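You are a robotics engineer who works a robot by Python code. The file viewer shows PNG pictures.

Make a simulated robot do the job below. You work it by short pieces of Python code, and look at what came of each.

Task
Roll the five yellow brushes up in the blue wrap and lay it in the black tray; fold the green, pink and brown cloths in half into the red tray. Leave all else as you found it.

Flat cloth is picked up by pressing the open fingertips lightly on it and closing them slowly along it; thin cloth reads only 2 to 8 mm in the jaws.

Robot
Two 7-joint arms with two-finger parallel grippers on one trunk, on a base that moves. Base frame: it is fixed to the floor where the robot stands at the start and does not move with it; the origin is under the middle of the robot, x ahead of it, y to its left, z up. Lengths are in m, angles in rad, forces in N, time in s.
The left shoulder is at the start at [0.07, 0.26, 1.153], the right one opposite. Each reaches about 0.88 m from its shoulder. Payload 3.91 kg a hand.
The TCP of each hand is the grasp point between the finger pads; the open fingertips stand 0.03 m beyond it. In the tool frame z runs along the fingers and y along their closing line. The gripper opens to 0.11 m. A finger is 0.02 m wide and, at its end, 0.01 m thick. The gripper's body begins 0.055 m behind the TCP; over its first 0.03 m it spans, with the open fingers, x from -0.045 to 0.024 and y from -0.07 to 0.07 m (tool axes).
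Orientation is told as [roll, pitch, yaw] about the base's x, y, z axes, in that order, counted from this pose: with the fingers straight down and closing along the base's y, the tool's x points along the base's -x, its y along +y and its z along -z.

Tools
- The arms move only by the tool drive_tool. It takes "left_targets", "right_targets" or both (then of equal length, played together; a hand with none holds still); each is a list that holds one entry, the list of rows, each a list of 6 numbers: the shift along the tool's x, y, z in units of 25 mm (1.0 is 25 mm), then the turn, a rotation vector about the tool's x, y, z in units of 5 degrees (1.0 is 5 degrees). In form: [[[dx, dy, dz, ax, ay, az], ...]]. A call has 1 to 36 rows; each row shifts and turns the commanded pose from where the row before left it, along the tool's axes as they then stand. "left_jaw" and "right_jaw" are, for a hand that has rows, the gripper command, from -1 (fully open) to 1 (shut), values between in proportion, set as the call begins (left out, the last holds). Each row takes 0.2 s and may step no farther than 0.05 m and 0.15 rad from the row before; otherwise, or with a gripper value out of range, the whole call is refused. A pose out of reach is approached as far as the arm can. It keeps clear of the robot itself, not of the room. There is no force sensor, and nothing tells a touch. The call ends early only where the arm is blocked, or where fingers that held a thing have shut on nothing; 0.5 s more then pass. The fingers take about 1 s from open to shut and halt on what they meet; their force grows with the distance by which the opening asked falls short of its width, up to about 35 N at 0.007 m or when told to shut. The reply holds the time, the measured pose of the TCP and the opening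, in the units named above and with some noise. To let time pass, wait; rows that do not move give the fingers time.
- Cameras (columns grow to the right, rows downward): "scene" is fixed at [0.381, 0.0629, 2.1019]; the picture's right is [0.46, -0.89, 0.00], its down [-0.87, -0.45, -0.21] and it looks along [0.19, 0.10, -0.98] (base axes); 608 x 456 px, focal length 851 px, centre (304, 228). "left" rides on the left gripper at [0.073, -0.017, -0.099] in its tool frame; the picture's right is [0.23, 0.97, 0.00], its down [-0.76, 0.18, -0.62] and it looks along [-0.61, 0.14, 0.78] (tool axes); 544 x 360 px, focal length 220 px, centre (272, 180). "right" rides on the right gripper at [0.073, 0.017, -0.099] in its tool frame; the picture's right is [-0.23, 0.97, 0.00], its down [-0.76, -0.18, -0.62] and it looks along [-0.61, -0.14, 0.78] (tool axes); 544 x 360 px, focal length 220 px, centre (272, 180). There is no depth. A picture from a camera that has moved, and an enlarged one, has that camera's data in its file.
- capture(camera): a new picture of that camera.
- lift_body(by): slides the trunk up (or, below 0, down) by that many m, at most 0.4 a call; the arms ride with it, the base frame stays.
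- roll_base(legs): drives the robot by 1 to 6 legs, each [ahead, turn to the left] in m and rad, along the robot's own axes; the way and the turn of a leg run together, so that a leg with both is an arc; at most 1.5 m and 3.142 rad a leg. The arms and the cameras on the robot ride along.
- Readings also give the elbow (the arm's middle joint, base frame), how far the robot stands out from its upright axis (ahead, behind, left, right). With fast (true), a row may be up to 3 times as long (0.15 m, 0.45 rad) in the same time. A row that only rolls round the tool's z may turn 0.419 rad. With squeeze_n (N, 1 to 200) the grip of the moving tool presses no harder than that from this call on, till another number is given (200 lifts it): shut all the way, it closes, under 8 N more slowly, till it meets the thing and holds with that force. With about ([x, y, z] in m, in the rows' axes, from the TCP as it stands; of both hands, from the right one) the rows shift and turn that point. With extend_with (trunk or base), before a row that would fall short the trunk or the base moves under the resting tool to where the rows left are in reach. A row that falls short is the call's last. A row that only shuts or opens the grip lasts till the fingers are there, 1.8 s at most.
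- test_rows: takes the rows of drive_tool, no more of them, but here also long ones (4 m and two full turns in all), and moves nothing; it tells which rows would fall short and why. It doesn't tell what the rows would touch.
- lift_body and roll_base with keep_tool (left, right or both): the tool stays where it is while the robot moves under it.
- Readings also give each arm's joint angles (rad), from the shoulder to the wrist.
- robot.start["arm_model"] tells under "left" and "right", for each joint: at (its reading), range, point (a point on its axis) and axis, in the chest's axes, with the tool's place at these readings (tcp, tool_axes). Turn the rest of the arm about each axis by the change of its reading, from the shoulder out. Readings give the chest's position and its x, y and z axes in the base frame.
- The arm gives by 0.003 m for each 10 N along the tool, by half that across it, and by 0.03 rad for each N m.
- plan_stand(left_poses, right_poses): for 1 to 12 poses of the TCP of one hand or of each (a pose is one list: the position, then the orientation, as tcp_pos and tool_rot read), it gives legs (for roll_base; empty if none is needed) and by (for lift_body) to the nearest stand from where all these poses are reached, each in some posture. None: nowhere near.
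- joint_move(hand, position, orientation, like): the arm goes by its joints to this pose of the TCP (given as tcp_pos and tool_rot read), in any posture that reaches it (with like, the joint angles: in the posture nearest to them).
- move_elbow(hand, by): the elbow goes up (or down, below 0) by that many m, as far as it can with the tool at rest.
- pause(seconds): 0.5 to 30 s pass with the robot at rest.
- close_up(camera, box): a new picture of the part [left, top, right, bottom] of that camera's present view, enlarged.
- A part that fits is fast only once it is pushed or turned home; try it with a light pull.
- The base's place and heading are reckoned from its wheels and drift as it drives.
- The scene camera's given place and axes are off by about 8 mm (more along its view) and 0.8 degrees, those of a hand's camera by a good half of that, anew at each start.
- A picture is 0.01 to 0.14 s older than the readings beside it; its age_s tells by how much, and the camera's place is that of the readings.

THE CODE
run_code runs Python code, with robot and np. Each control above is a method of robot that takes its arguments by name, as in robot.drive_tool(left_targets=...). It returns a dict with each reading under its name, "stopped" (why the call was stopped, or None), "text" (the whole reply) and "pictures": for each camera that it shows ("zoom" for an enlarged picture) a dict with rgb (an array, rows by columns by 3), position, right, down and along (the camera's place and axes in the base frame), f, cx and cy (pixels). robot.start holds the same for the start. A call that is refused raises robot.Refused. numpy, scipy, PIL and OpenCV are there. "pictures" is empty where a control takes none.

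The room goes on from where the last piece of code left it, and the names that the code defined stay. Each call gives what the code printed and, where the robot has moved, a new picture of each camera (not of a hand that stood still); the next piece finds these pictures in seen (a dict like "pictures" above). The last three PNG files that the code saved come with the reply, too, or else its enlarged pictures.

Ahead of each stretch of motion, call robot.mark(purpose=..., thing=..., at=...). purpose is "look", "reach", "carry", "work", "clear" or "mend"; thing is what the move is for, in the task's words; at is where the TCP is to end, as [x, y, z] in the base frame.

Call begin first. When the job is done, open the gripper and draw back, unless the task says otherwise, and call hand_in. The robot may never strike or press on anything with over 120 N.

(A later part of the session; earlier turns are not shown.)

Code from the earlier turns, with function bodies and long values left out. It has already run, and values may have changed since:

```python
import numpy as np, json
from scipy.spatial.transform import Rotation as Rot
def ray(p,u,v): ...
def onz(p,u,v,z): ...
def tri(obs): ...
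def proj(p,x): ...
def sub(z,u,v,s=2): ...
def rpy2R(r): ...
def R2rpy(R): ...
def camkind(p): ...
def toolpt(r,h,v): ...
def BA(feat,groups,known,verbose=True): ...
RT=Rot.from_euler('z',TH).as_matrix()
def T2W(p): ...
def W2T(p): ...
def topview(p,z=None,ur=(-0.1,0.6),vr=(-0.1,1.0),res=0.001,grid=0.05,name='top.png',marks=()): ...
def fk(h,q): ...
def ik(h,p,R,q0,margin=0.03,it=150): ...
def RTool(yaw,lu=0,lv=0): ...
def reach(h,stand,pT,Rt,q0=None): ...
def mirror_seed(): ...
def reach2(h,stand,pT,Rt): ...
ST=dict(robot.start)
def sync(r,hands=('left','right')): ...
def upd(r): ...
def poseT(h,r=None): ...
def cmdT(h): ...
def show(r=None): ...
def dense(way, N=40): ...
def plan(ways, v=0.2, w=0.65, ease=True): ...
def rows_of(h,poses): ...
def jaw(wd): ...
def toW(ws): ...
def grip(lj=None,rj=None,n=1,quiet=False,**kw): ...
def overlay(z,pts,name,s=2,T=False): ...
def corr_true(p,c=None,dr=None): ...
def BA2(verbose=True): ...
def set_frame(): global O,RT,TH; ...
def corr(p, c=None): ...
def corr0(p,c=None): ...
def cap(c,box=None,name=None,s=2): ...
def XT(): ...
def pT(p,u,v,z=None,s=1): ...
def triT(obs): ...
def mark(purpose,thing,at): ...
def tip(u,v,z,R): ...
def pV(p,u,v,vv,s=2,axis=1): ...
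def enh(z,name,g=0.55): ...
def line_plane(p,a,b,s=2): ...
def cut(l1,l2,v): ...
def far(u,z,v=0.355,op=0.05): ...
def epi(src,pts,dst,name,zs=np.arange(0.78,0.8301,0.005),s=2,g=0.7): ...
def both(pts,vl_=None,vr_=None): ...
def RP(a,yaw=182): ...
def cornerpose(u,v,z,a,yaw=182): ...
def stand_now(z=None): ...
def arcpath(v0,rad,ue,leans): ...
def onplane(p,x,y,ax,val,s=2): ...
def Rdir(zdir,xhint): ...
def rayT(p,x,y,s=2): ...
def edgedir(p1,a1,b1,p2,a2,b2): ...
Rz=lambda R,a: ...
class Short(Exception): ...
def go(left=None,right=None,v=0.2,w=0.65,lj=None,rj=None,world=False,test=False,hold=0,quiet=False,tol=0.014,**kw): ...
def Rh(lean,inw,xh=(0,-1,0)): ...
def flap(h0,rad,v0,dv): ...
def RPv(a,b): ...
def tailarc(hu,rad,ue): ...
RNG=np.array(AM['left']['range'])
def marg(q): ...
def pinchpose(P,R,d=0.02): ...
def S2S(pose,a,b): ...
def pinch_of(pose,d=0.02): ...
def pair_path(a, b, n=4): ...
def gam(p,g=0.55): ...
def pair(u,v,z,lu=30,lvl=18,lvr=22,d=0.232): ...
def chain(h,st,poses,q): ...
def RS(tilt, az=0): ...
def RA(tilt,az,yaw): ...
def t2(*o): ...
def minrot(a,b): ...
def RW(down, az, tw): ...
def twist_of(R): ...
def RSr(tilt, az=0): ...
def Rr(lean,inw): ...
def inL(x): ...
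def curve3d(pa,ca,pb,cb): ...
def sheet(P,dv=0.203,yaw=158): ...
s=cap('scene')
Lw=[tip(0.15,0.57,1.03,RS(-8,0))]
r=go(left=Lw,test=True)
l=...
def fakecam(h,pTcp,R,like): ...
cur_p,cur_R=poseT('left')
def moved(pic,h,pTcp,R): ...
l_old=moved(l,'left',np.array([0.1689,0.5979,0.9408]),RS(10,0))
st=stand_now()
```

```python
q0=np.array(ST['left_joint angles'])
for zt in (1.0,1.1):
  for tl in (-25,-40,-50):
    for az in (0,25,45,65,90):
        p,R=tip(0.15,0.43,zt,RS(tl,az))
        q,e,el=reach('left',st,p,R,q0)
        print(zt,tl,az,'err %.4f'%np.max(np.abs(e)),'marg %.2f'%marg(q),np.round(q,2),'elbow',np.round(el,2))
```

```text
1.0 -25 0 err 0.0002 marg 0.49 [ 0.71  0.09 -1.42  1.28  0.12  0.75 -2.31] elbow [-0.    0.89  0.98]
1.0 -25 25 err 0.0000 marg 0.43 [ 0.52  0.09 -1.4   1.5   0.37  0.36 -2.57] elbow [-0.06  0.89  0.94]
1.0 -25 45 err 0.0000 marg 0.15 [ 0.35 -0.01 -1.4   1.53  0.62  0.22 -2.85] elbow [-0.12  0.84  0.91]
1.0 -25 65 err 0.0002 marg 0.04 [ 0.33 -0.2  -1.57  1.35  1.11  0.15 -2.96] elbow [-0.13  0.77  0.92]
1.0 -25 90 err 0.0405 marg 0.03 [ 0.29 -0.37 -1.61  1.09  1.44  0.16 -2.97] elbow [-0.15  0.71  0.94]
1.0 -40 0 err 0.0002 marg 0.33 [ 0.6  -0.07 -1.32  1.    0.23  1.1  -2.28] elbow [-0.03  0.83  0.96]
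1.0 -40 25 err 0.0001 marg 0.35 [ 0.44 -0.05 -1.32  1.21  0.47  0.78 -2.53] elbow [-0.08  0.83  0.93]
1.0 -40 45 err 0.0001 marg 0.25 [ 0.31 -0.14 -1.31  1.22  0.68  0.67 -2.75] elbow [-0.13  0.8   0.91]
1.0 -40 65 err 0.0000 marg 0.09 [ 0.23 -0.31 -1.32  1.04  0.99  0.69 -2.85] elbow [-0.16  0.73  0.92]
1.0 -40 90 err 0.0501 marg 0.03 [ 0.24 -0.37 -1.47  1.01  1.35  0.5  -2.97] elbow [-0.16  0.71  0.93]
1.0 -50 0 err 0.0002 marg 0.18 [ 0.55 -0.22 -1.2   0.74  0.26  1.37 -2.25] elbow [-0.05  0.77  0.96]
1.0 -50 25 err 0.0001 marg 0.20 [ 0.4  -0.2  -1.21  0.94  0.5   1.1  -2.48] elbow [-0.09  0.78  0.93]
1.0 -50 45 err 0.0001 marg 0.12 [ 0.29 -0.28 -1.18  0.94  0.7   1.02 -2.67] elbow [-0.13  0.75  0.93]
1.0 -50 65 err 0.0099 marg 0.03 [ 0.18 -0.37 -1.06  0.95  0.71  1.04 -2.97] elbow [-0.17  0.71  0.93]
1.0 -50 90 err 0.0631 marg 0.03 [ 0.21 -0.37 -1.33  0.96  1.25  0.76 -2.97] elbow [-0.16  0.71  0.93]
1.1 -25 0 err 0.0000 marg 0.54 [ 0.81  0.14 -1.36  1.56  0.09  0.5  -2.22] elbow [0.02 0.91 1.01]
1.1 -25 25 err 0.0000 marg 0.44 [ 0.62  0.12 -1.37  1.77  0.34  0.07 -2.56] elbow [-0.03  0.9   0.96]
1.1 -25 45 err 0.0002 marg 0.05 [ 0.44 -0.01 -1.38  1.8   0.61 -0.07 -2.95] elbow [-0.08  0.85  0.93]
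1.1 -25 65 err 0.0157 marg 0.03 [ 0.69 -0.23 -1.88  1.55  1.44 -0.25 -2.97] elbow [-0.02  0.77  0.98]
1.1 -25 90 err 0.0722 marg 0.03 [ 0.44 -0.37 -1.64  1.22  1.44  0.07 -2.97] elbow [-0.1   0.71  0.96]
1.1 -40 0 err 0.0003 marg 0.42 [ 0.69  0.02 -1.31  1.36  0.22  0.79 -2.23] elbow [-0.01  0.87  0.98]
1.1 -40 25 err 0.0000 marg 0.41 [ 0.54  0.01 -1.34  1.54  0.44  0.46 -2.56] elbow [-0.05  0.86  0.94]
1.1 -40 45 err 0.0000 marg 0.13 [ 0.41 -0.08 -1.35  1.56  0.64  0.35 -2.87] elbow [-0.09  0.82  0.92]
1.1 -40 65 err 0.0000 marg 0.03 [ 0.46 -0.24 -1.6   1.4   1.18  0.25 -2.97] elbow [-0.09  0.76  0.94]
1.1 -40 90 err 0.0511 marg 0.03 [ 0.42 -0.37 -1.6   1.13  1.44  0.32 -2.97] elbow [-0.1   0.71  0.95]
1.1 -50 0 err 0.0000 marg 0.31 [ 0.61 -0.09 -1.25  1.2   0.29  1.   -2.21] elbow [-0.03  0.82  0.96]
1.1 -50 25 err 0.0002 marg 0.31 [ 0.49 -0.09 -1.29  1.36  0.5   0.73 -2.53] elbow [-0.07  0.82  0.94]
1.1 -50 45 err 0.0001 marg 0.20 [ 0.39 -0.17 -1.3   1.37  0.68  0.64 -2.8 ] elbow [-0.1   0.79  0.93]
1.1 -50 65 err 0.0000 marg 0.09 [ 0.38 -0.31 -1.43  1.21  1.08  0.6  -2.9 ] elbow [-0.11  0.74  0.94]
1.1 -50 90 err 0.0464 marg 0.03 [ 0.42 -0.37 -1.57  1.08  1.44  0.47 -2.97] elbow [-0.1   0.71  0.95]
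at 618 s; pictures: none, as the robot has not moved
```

```python
print('rack end',t2((l_old,524,405),(s,427,340)), t2((l_old,524,405),(s,389,427)))
def joints(h,p,R,q0):
    q,e,el=reach(h,st,p,R,q0);Rb=Rot.from_euler('z',st[2],degrees=True).as_matrix()
    return q,np.max(np.abs(e)),np.array([Rb@x+[st[0],st[1],st[3]] for x in fk(h,q)[2]])
q,e,J=joints('left',*tip(0.2,0.42,1.09,RS(-40,25)),q0);print(np.round(q,2),e);print(J[3:])
qr=np.array(ST['right_joint angles'])
print('elbow now',W2T(ST['right_elbow']))
for Rr_ in (RA(10,55,20),RA(20,60,20),RA(10,55,200)):
  for z_ in (1.2,1.255):
    q,e,J=joints('right',*tip(0.14,0.40,z_,Rr_),qr);print(np.round(q,2),e,'marg',marg(q));print(J[3:])
```

```text
rack end (array([0.1555, 0.5123, 0.7938]), array([0.0024, 0.0024])) (array([0.1185, 0.5116, 0.7721]), array([0.0345, 0.0345]))
[ 0.59 -0.06 -1.28  1.32  0.43  0.57 -2.47] 6.15421815190484e-05
[[-0.0331  0.8321  0.9583]
 [ 0.0752  0.6262  0.9318]
 [ 0.1287  0.5728  0.9486]
 [ 0.1466  0.5346  0.984 ]]
elbow now [0.0328 0.1166 1.434 ]
[ 2.38  0.74 -1.83  2.2  -1.3   0.56  2.81] 0.0002113762703399743 marg 0.1690877394936694
[[0.0139 0.1317 1.4762]
 [0.071  0.3588 1.4773]
 [0.1182 0.3685 1.4167]
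 [0.1237 0.3764 1.3625]]
[ 2.48  0.71 -1.81  2.09 -1.38  0.69  2.73] 3.0248884575193356e-05 marg 0.08939186889245421
[[-0.0039  0.1408  1.5022]
 [ 0.0633  0.3639  1.5261]
 [ 0.1181  0.3687  1.4716]
 [ 0.1236  0.3765  1.4175]]
[ 2.37  0.89 -1.8   2.28 -1.2   0.48  2.83] 7.503951243231742e-06 marg 0.1738722746742991
[[-0.0067  0.0892  1.4474]
 [ 0.0557  0.3142  1.465 ]
 [ 0.1024  0.3348  1.4067]
 [ 0.1118  0.3512  1.3551]]
[ 2.47  0.86 -1.76  2.18 -1.27  0.62  2.78] 0.00017758293546519648 marg 0.19711505057037693
[[-0.0205  0.0974  1.4724]
 [ 0.0475  0.3177  1.5135]
 [ 0.1025  0.3346  1.4617]
 [ 0.1119  0.351   1.4101]]
[ 2.42  0.74 -1.88  2.21 -1.26  0.56 -0.33] 0.00013551245630990703 marg 0.20709152959293142
[[0.0088 0.133  1.4828]
 [0.0705 0.3588 1.4771]
 [0.1179 0.3687 1.4166]
 [0.1234 0.3765 1.3625]]
[ 2.52  0.7  -1.88  2.09 -1.32  0.7  -0.41] 1.3843444004977102e-05 marg 0.1427609461299364
[[-0.0118  0.1422  1.5102]
 [ 0.0627  0.3636  1.5256]
 [ 0.118   0.3686  1.4716]
 [ 0.1235  0.3765  1.4175]]
at 618 s; pictures: none, as the robot has not moved
```

```python
Rw=[tip(0.148,0.395,1.185,RA(11,56,135)),tip(0.135,0.41,1.225,RA(12,58,190))]
Lw=[tip(0.11,0.535,1.04,RS(-22,7)),tip(0.06,0.475,1.055,RS(-40,15))]
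q,e,J=joints('left',*Lw[-1],q0);print(np.round(q,2),e);print(J[3:])
q,e,J=joints('left',*tip(0.085,0.37,1.07,RS(-40,15)),q);print(np.round(q,2),e);print(J[3:])
r=go(left=Lw,right=Rw,test=True)
if 'every row' in r['text']:
    mark('reach','pink cloth corner',Lw[-1][0])
    go(left=Lw,right=Rw,v=0.15,w=0.6)
    robot.pause(seconds=2.0)
    s=cap('scene');l=cap('left');enh(l,'l0',0.6)
    z=cap('scene',[200,110,340,260]);enh(z,'z0',0.9)
    zl=cap('left',[170,0,430,200]);enh(zl,'z1',0.6)
```

```text
[ 0.44  0.2  -1.42  1.71  0.38  0.59 -2.57] 1.5451100742685046e-05
[[-0.0925  0.9246  0.9261]
 [-0.0251  0.7019  0.9002]
 [ 0.0164  0.6378  0.9136]
 [ 0.0273  0.5971  0.9489]]
[ 0.49 -0.09 -1.41  1.43  0.36  0.58 -2.57] 1.703235657042012e-05
[[-0.0695  0.8193  0.9368]
 [ 0.0002  0.597   0.9145]
 [ 0.0414  0.5328  0.9286]
 [ 0.0523  0.4921  0.9639]]
15 rows: every row is in reach
t 622.0 stopped None chest z 1.2641
  left T [0.0543 0.4957 1.0358] rpy [179.9  50.1 -74.8] w 0.0318 err mm [ 0.2 -1.5  0.1] 0.3 deg q [ 0.43  0.19 -1.41  1.71  0.36  0.59 -2.58]
  right T [0.1323 0.4039 1.2558] rpy [  -9.3    8.1 -170.7] w 0.0024 err mm [ 0.6 -0.8  1.5] 0.3 deg q [ 2.51  0.73 -1.92  2.19 -1.19  0.62 -0.14]
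at 624 s; pictures: scene, right, left, l0.png, z0.png, z1.png
```

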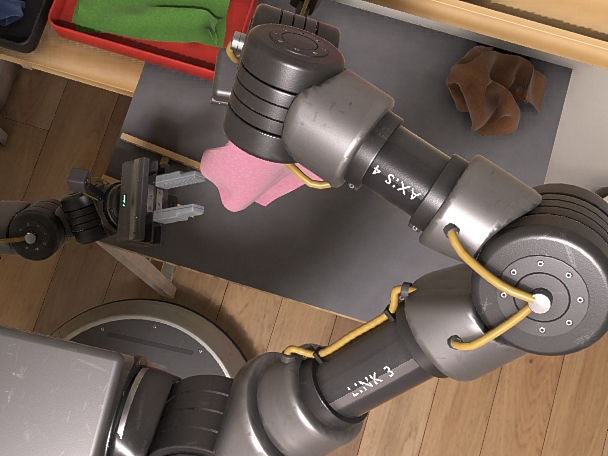

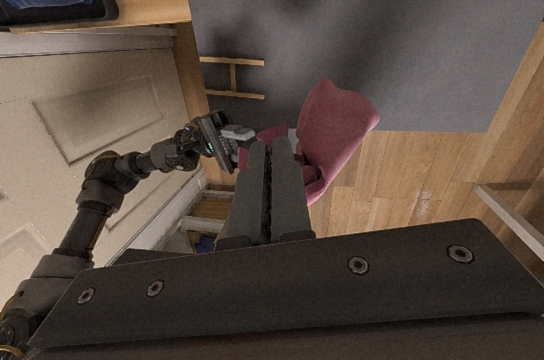

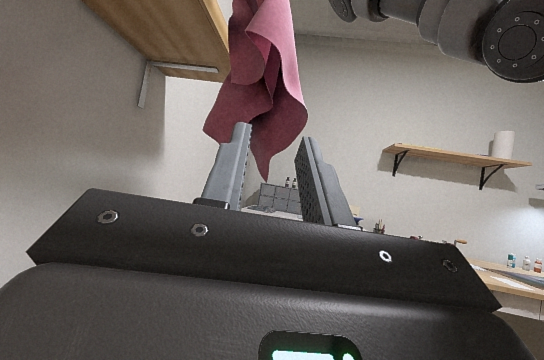

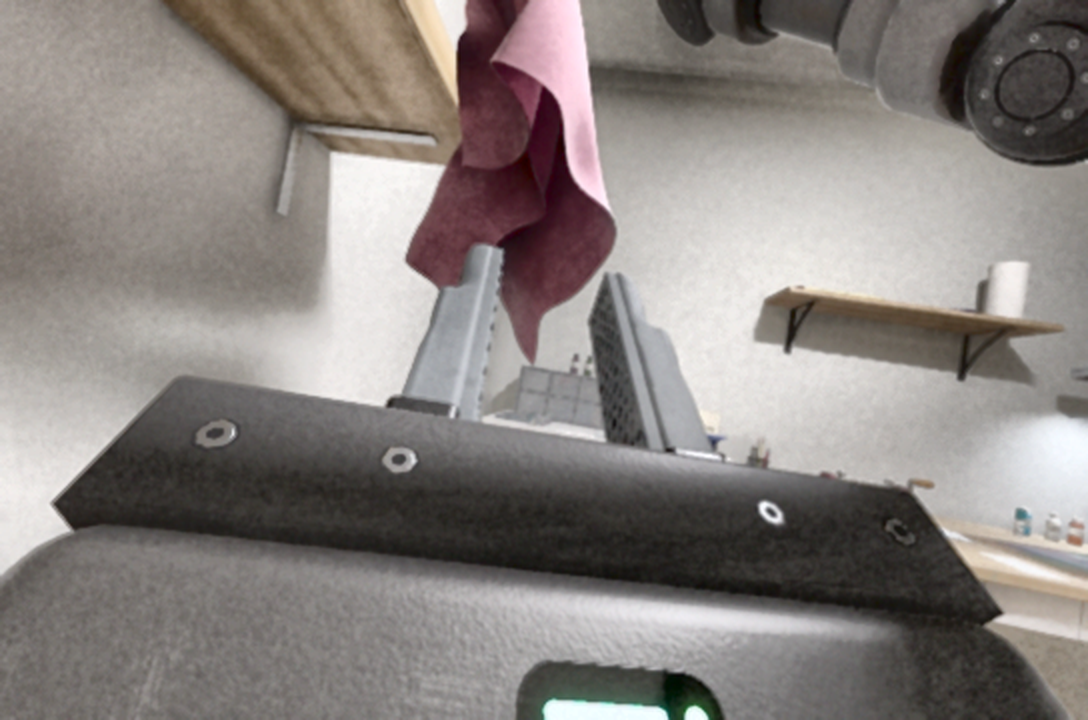

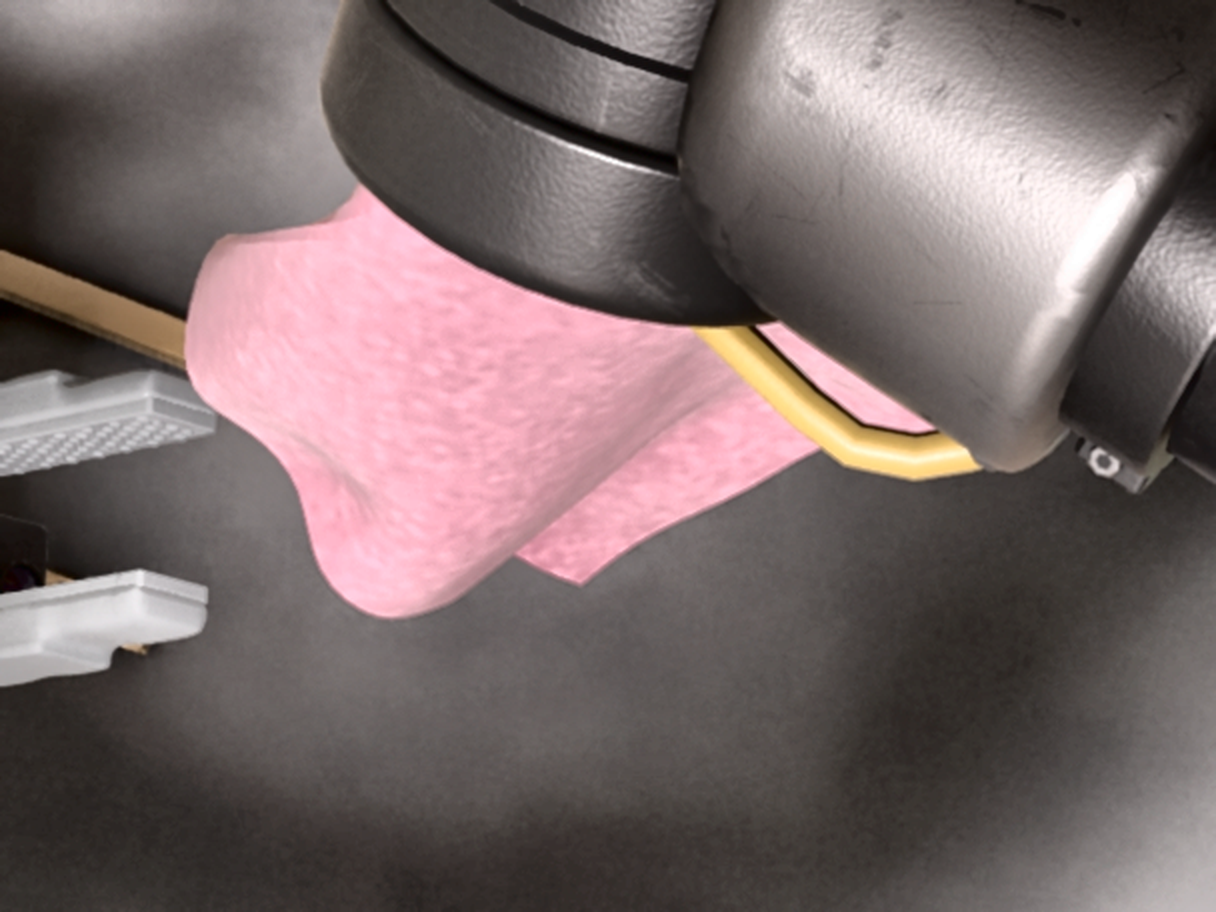

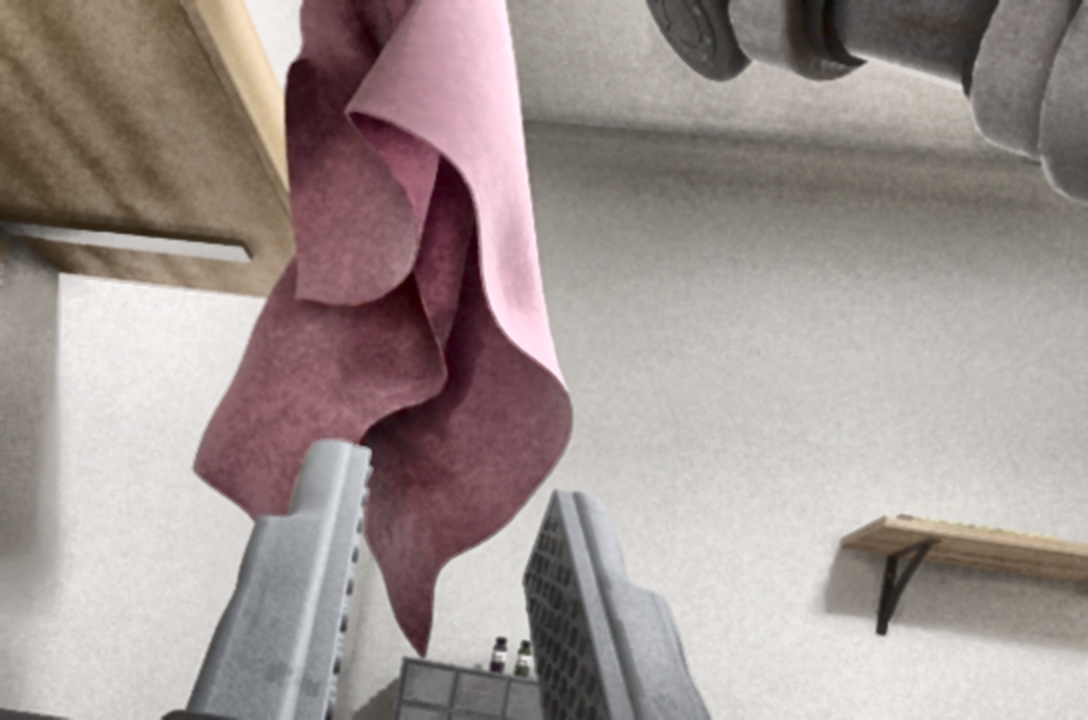

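```python
r_=cap('right');zr=cap('right',[210,50,410,220]);enh(zr,'z2',0.6)
C=t2((z,583,583),(zl,425,657));print('corner',C)
print('near loop',t2((z,385,617),(zl,570,395)))
# far edge: scene points against left-edge points
for sp in [(640,545),(720,503),(815,455)]:
    best=min([(t2((z,)+sp,(zl,x,y))[1][0],x,y) for x,y in [(425+(367-425)*t,657+(545-657)*t) for t in np.linspace(0,1,30)]+[(367+(195-367)*t,545+(468-545)*t) for t in np.linspace(0,1,40)]])
    print(sp,best,t2((z,)+sp,(zl,best[1],best[2]))[0])
for sp in [(550,570),(517,555)]:
    pts=np.array([(425,657),(433,630),(436,585),(445,563),(490,540),(535,495),(565,450),(572,410)])
    cand=[pts[i]+(pts[i+1]-pts[i])*t for i in range(len(pts)-1) for t in np.linspace(0,1,10)]
    best=min([(t2((z,)+sp,(zl,x,y))[1][0],x,y) for x,y in cand])
    print(sp,best,t2((z,)+sp,(zl,best[1],best[2]))[0])
print('scene cam',W2T(corr(z)['position']))
```

```text
corner (array([0.0743, 0.3897, 1.0322]), array([0.0013, 0.0013]))
near loop (array([0.0436, 0.4183, 1.1025]), array([0.0007, 0.0007]))
(640, 545) (np.float64(0.0), np.float64(401.0), np.float64(610.6551724137931)) [0.0843 0.3796 1.0448]
(720, 503) (np.float64(0.0001), np.float64(383.0), np.float64(575.8965517241379)) [0.095  0.3651 1.0562]
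(815, 455) (np.float64(0.0001), np.float64(362.5897435897436), np.float64(543.025641025641)) [0.1078 0.3484 1.0683]
(550, 570) (np.float64(0.0001), np.float64(435.3333333333333), np.float64(595.0)) [0.0725 0.3955 1.0496]
(517, 555) (np.float64(0.0008), np.float64(436.0), np.float64(585.0)) [0.0724 0.4027 1.0518]
scene cam [-0.1498  0.2801  2.1042]
at 624 s; pictures: z2.png
```

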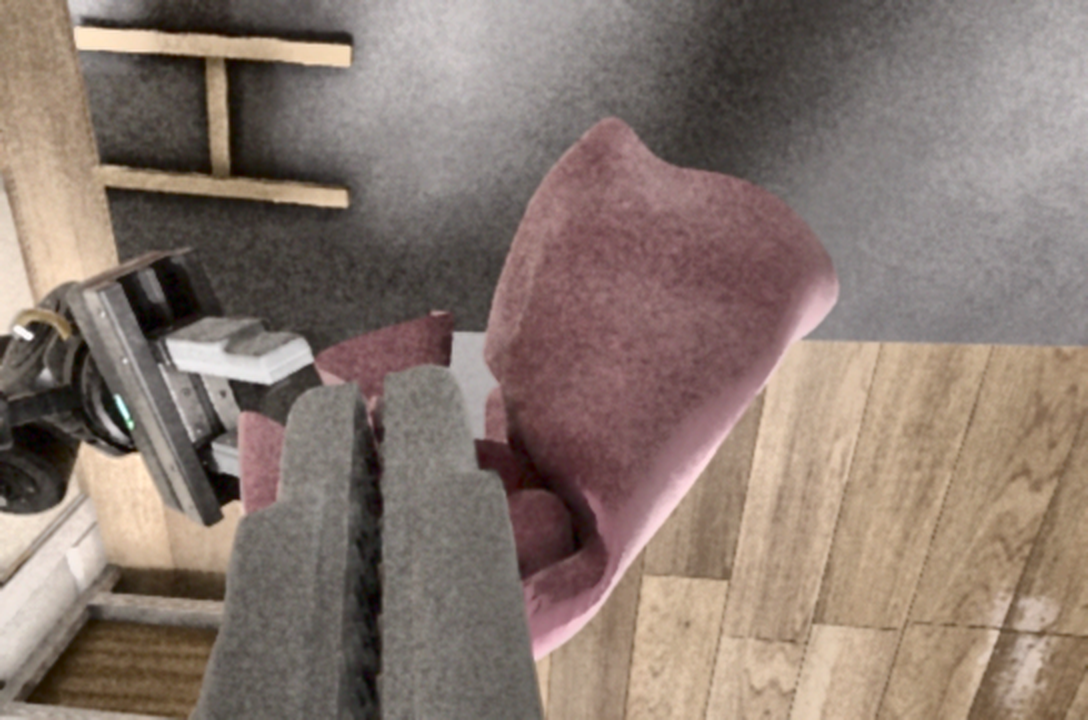

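```python
Rg=RS(-36,30);Cc=C[0]
tp=Cc+0.024*Rg[:,2]+0.0095*Rg[:,0];print(tp)
Lw=[tip(0.057,0.428,1.042,RS(-38,26)),tip(*tp,Rg)]
r=go(left=Lw,test=True)
if 'every row' in r['text']:
    mark('reach','pink cloth corner',Lw[-1][0])
    go(left=Lw,v=0.09)
    l=cap('left');zl=cap('left',[190,60,370,230]);enh(zl,'z1',0.6)
    z=cap('scene',[200,130,320,250]);enh(z,'z0',0.9)
```

```text
[0.0812 0.3777 1.054 ]
4 rows: every row is in reach
t 626.0 stopped None chest z 1.2641
  left T [0.0687 0.3977 1.0364] rpy [-179.9   54.   -59.7] w 0.0318 err mm [-0.3 -1.1  0. ] 0.2 deg q [ 0.36 -0.08 -1.42  1.52  0.47  0.41 -2.82]
  right T [0.1323 0.4042 1.2557] rpy [  -9.3    8.1 -170.8] w 0.0024 err mm [ 0.6 -0.5  1.4] 0.4 deg q [ 2.51  0.73 -1.93  2.19 -1.19  0.62 -0.13]
at 627 s; pictures: scene, left, z1.png, z0.png
```

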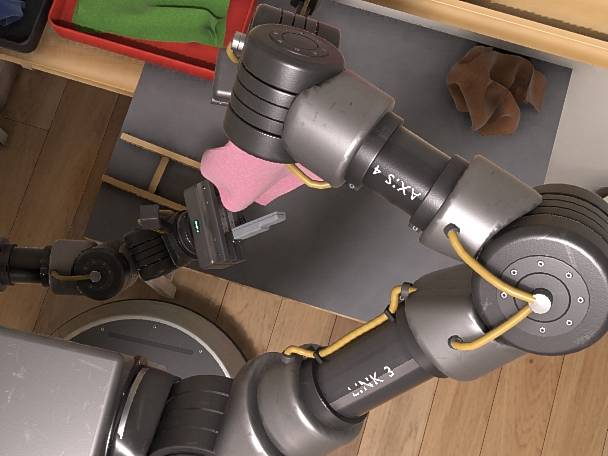

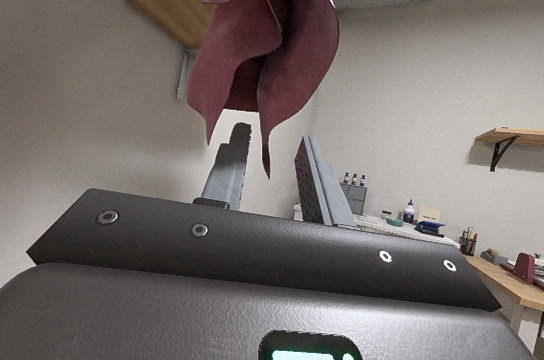

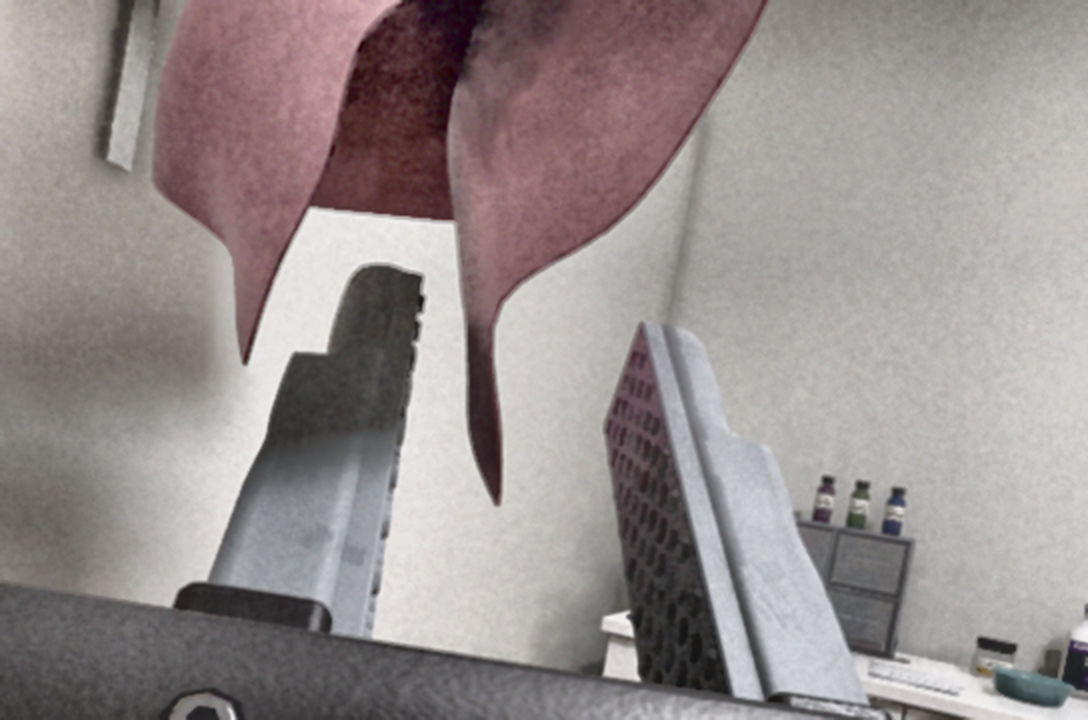

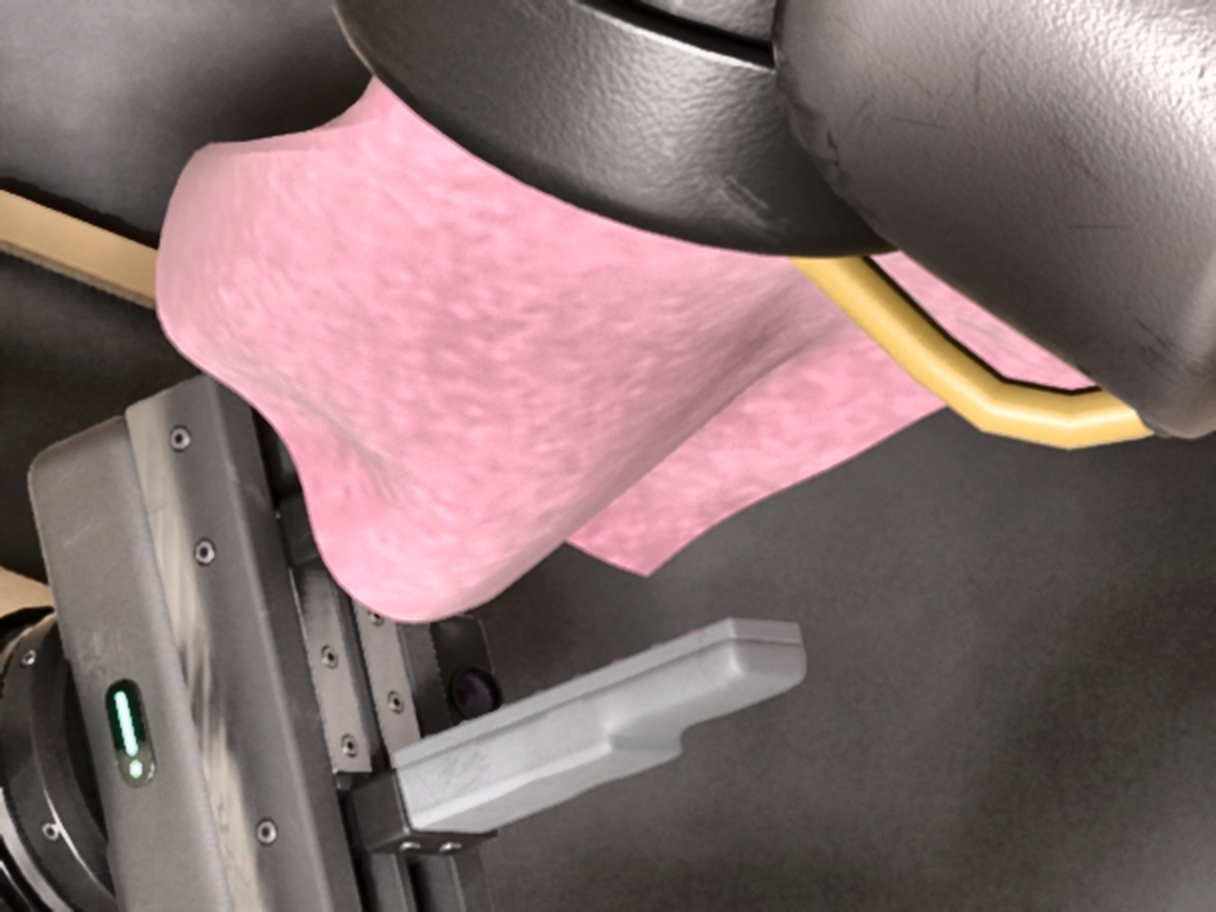

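```python
c,res=t2((z,648,575),(zl,497,505));p,R=poseT('left');d=R.T@(c-p);print(c,res,'in tool',d)
if abs(d[1])<0.008 and d[2]<0.013 and -0.016<d[0]<-0.002:
    mark('reach','pink cloth corner',p)
    grip(lj=0,n=5,squeeze_n=15)
    zl=cap('left',[190,60,370,230]);enh(zl,'z1',0.6)
```

```text
[0.0752 0.3905 1.0315] [0.0007 0.0007] in tool [-0.0095 -0.002   0.0047]
t 629.5 stopped None chest z 1.2641
  left T [0.0683 0.3972 1.0365] rpy [-179.9   54.1  -59.9] w 0.0018 err mm [-0.8 -1.5  0.1] 0.1 deg q [ 0.36 -0.08 -1.42  1.53  0.47  0.41 -2.82]
  right T [0.1322 0.4039 1.2557] rpy [  -9.4    8.1 -170.8] w 0.0024 err mm [ 0.5 -0.8  1.4] 0.4 deg q [ 2.51  0.73 -1.93  2.19 -1.19  0.62 -0.13]
at 629 s; pictures: scene, left, z1.png
```

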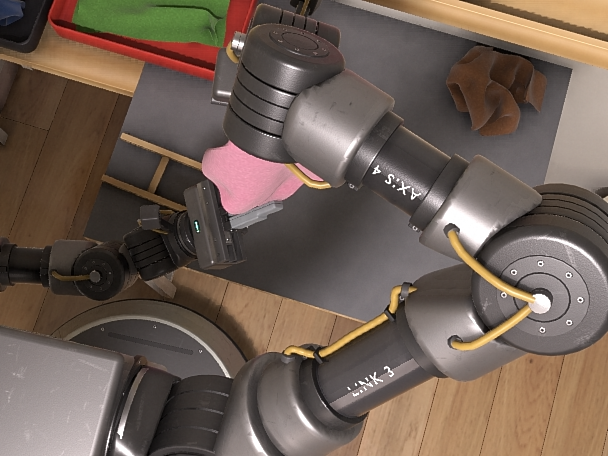

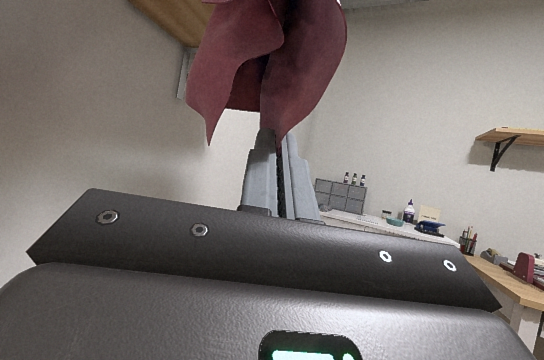

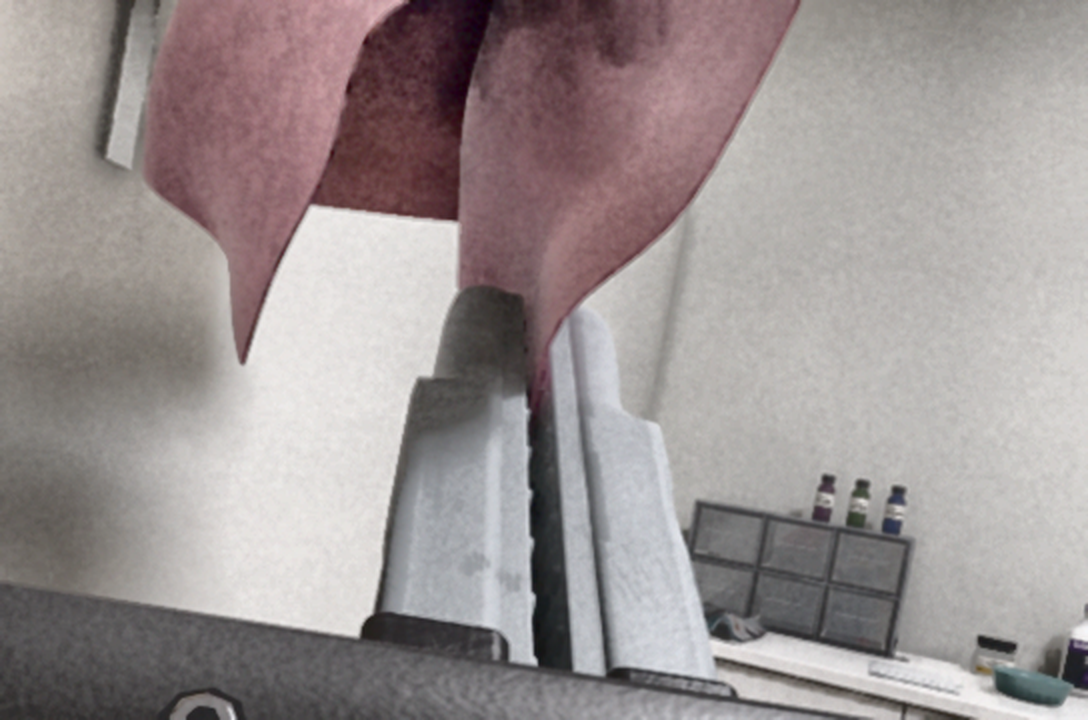

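```python
ql=np.array(ST['left_joint angles']);qr=np.array(ST['right_joint angles'])
L1=[tip(0.095,0.45,1.075,RS(-15,22)),tip(0.12,0.52,1.115,RS(15,12)),tip(0.145,0.55,1.15,RS(45,5))]
R1=[tip(0.135,0.40,1.20,RA(20,65,205)),tip(0.138,0.395,1.165,RA(30,75,225)),tip(0.14,0.395,1.13,RA(40,82,245))]
L2=[tip(0.155,0.56,1.15,Rh(8,-28)),tip(0.16,0.56,1.15,Rh(10,-12))]
R2=[tip(0.14,0.365,1.10,RSr(25,3)),tip(0.14,0.35,1.06,RSr(0,0))]
for h,W,q in(('left',L1+L2,ql),('right',R1+R2,qr)):
    for p,R in W:
        q,e,J=joints(h,p,R,q);print(h,np.round(q,2),'e %.4f m %.2f'%(e,marg(q)),'elbow',np.round(J[3],2),'wrist',np.round(J[4],2))
r=go(left=L1+L2,right=R1+R2,test=True)
```

```text
left [ 0.58  0.24 -1.39  2.    0.22 -0.14 -2.59] e 0.0000 m 0.41 elbow [-0.05  0.94  0.95] wrist [-0.01  0.72  0.99]
left [ 1.21  0.46 -1.38  2.2  -0.41 -0.35 -1.74] e 0.0000 m 0.31 elbow [0.07 1.03 1.15] wrist [0.09 0.8  1.19]
left [ 1.73  0.33 -1.43  2.   -0.9   0.08 -1.35] e 0.0000 m 0.51 elbow [0.1  0.99 1.33] wrist [0.12 0.76 1.36]
left [ 1.91  0.19 -1.51  1.9  -1.1   0.16 -1.4 ] e 0.0002 m 0.37 elbow [0.1  0.93 1.39] wrist [0.11 0.7  1.41]
left [ 2.05 -0.01 -1.59  1.75 -1.26  0.26 -1.38] e 0.0000 m 0.20 elbow [0.08 0.86 1.44] wrist [0.09 0.63 1.43]
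right [ 2.46  0.89 -1.93  2.28 -1.1   0.51 -0.4 ] e 0.0002 m 0.23 elbow [-0.02  0.09  1.46] wrist [0.06 0.31 1.46]
right [ 2.34  1.06 -1.96  2.31 -0.98  0.42 -0.85] e 0.0000 m 0.21 elbow [-0.03  0.05  1.4 ] wrist [0.07 0.26 1.41]
right [ 2.19  1.19 -2.    2.28 -0.82  0.4  -1.34] e 0.0000 m 0.24 elbow [-0.05  0.02  1.35] wrist [0.08 0.22 1.35]
right [ 1.94  1.42 -2.11  2.11 -0.42  0.66 -2.01] e 0.0000 m 0.40 elbow [-0.1  -0.01  1.28] wrist [0.08 0.12 1.24]
right [ 1.49  1.33 -2.21  1.85  0.37  1.   -1.96] e 0.0001 m 0.35 elbow [-0.07 -0.    1.24] wrist [0.08 0.09 1.08]
21 rows: every row is in reach
at 629 s; pictures: scene
```

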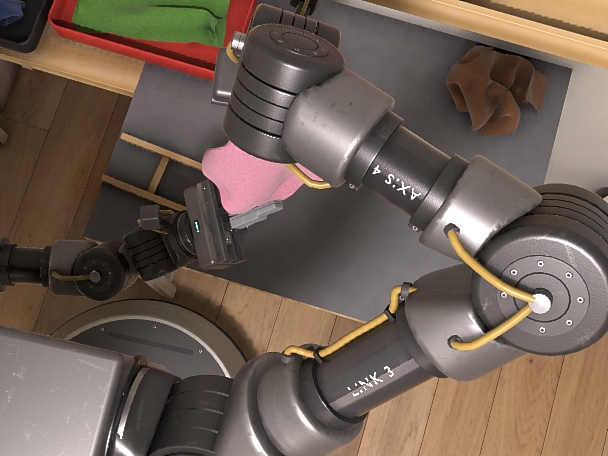

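```python
mark('work','pink cloth',L1[-1][0])
go(left=L1,right=R1,v=0.14,w=0.65)
s=cap('scene');z=cap('scene',[130,50,330,230]);enh(z,'z0',0.9)
l=cap('left');enh(l,'l0',0.6);r_=cap('right');enh(r_,'r0',0.6)
```

```text
t 632.5 stopped None chest z 1.2646
  left T [0.1423 0.5703 1.1713] rpy [-0.1 44.8 94.8] w 0.0018 err mm [-0.9 -0.9  0.1] 0.2 deg q [ 1.72  0.33 -1.41  2.   -0.92  0.08 -1.34]
  right T [0.1378 0.375  1.1545] rpy [ -13.8   38.3 -120. ] w 0.0022 err mm [ 0.5 -0.9  1.5] 0.4 deg q [ 2.19  1.2  -1.99  2.28 -0.82  0.41 -1.34]
at 634 s; pictures: scene, right, left, z0.png, l0.png, r0.png
```

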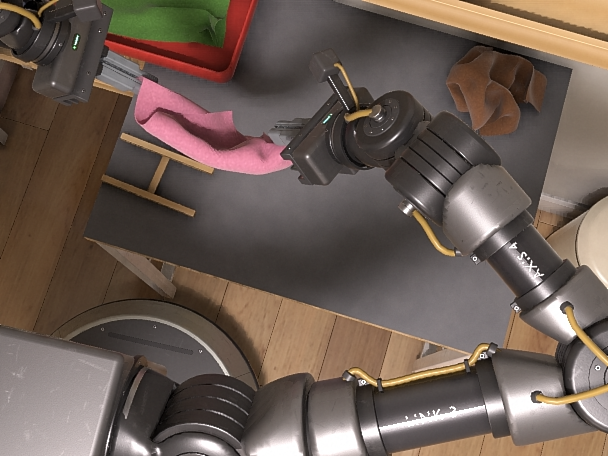

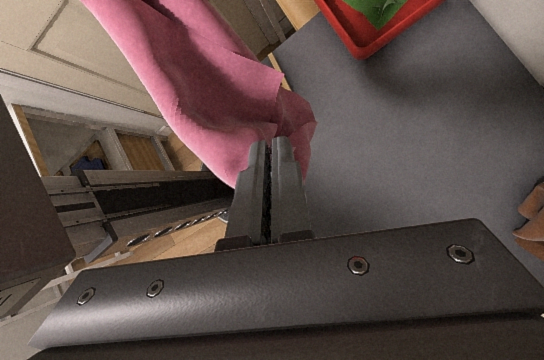

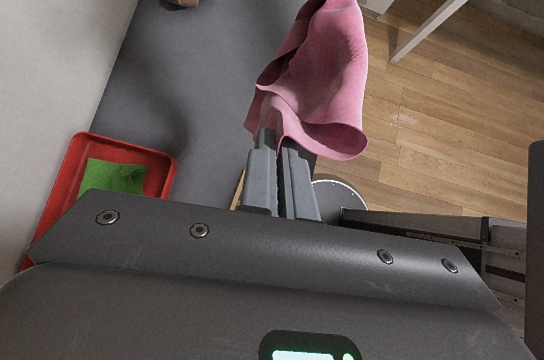

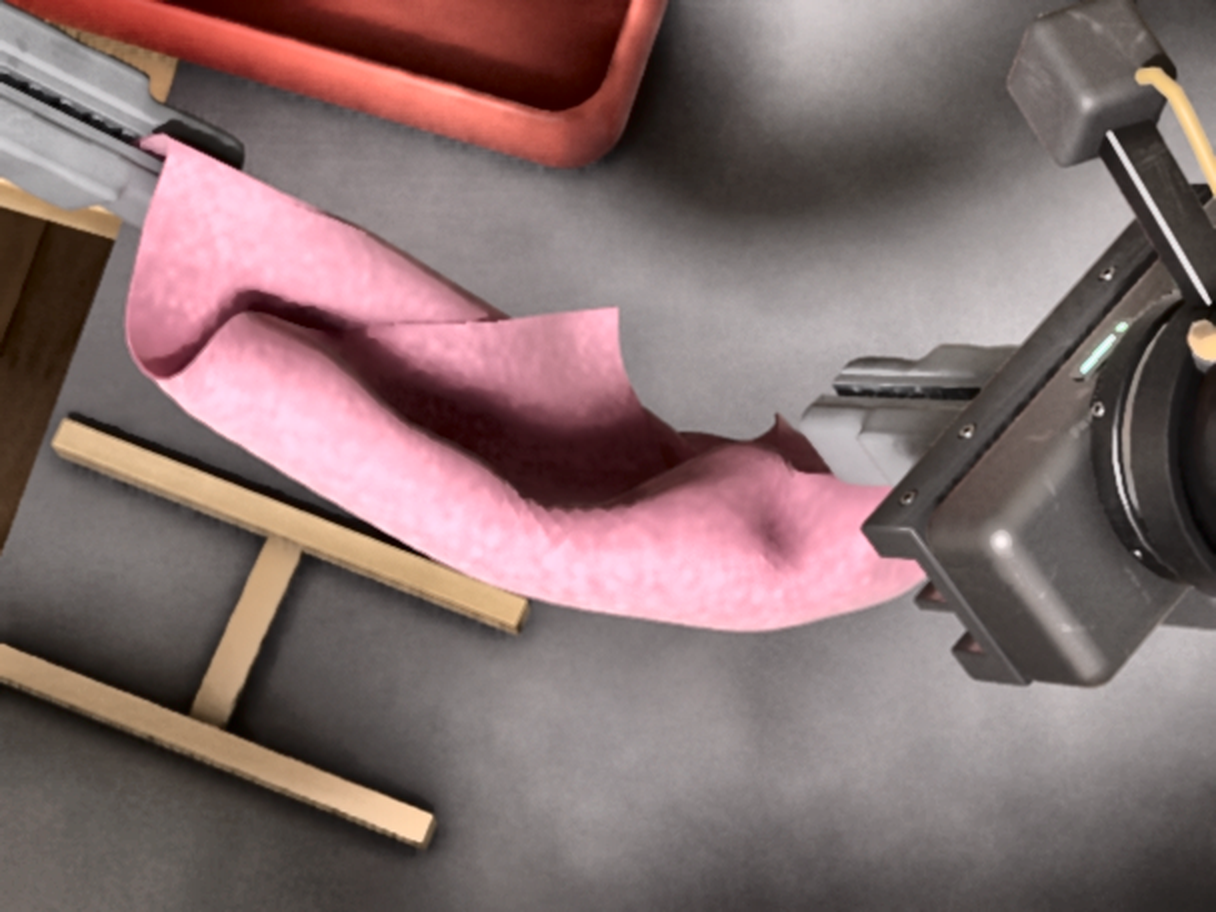

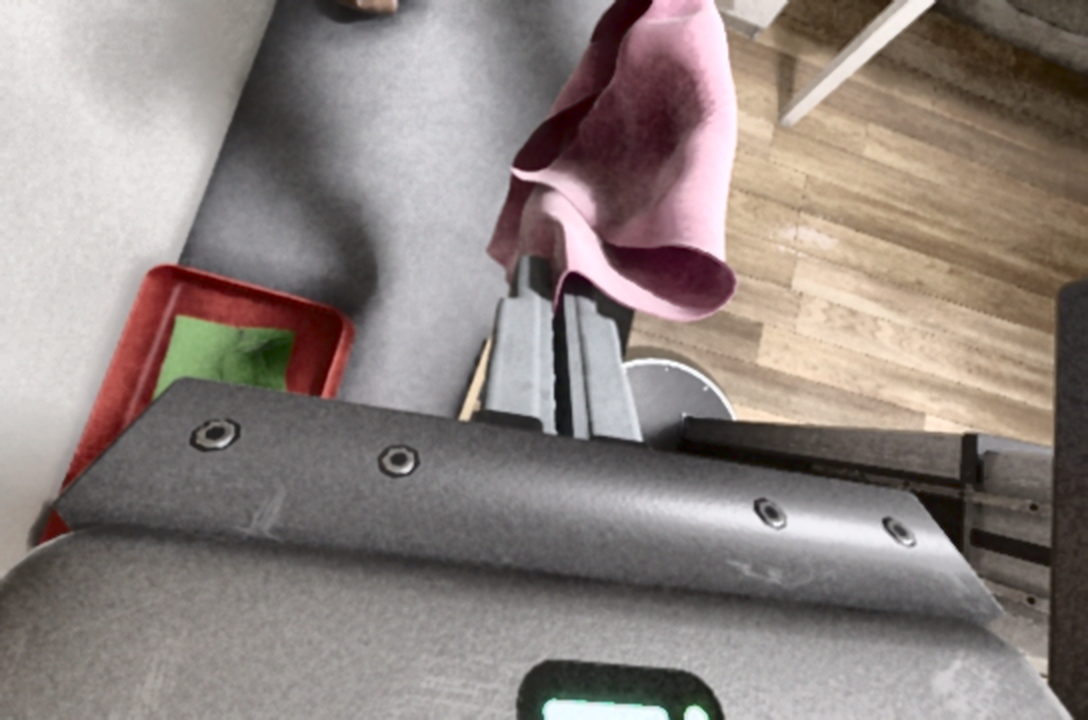

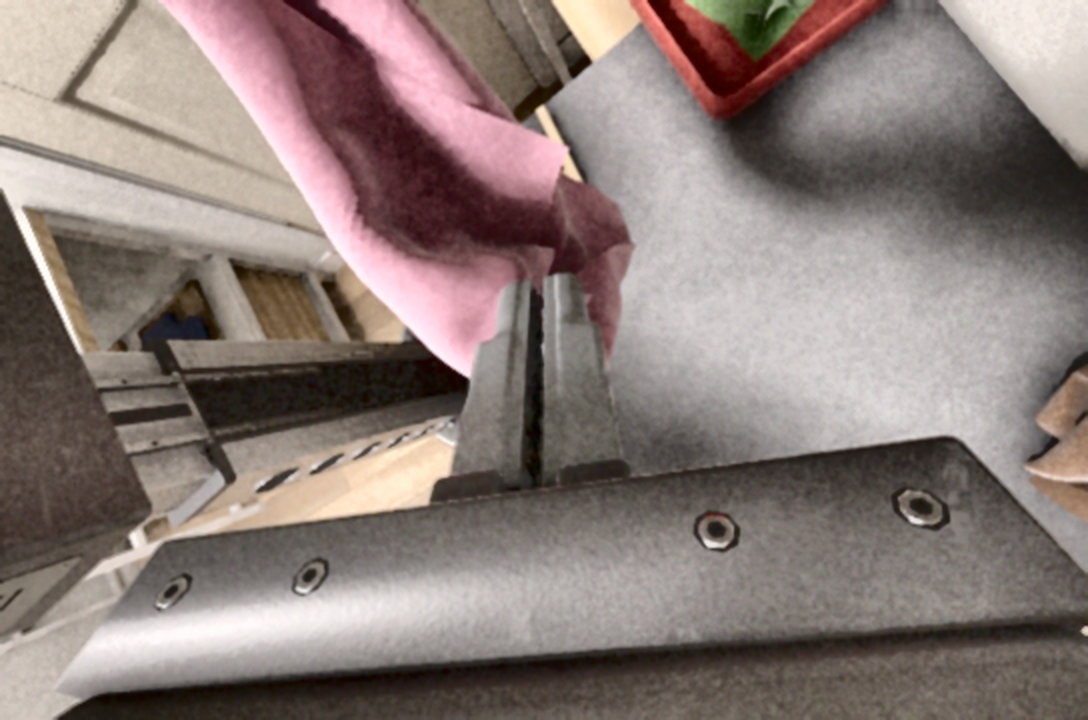

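```python
mark('clear','pink cloth',R2[-1][0])
grip(rj=0.032,n=2,quiet=True)
go(left=L2,right=R2,v=0.12,w=0.6)
robot.pause(seconds=2.5)
s=cap('scene');z=cap('scene',[80,30,300,210]);enh(z,'z0',0.9)
l=cap('left');enh(l,'l0',0.6);r_=cap('right');enh(r_,'r0',0.6)
```

```text
t 637.0 stopped None chest z 1.265
  left T [0.1547 0.5652 1.1795] rpy [-10.4  11.7  87.9] w 0.0018 err mm [-0.2 -1.   0.6] 0.2 deg q [ 2.09 -0.01 -1.64  1.76 -1.21  0.28 -1.36]
  right T [0.1405 0.3197 1.062 ] rpy [ 47.7  89.7 -42.6] w 0.0322 err mm [ 0.5 -0.3  2. ] 0.4 deg q [ 1.45  1.34 -2.14  1.86  0.32  1.   -1.97]
at 641 s; pictures: scene, right, left, z0.png, l0.png, r0.png
```

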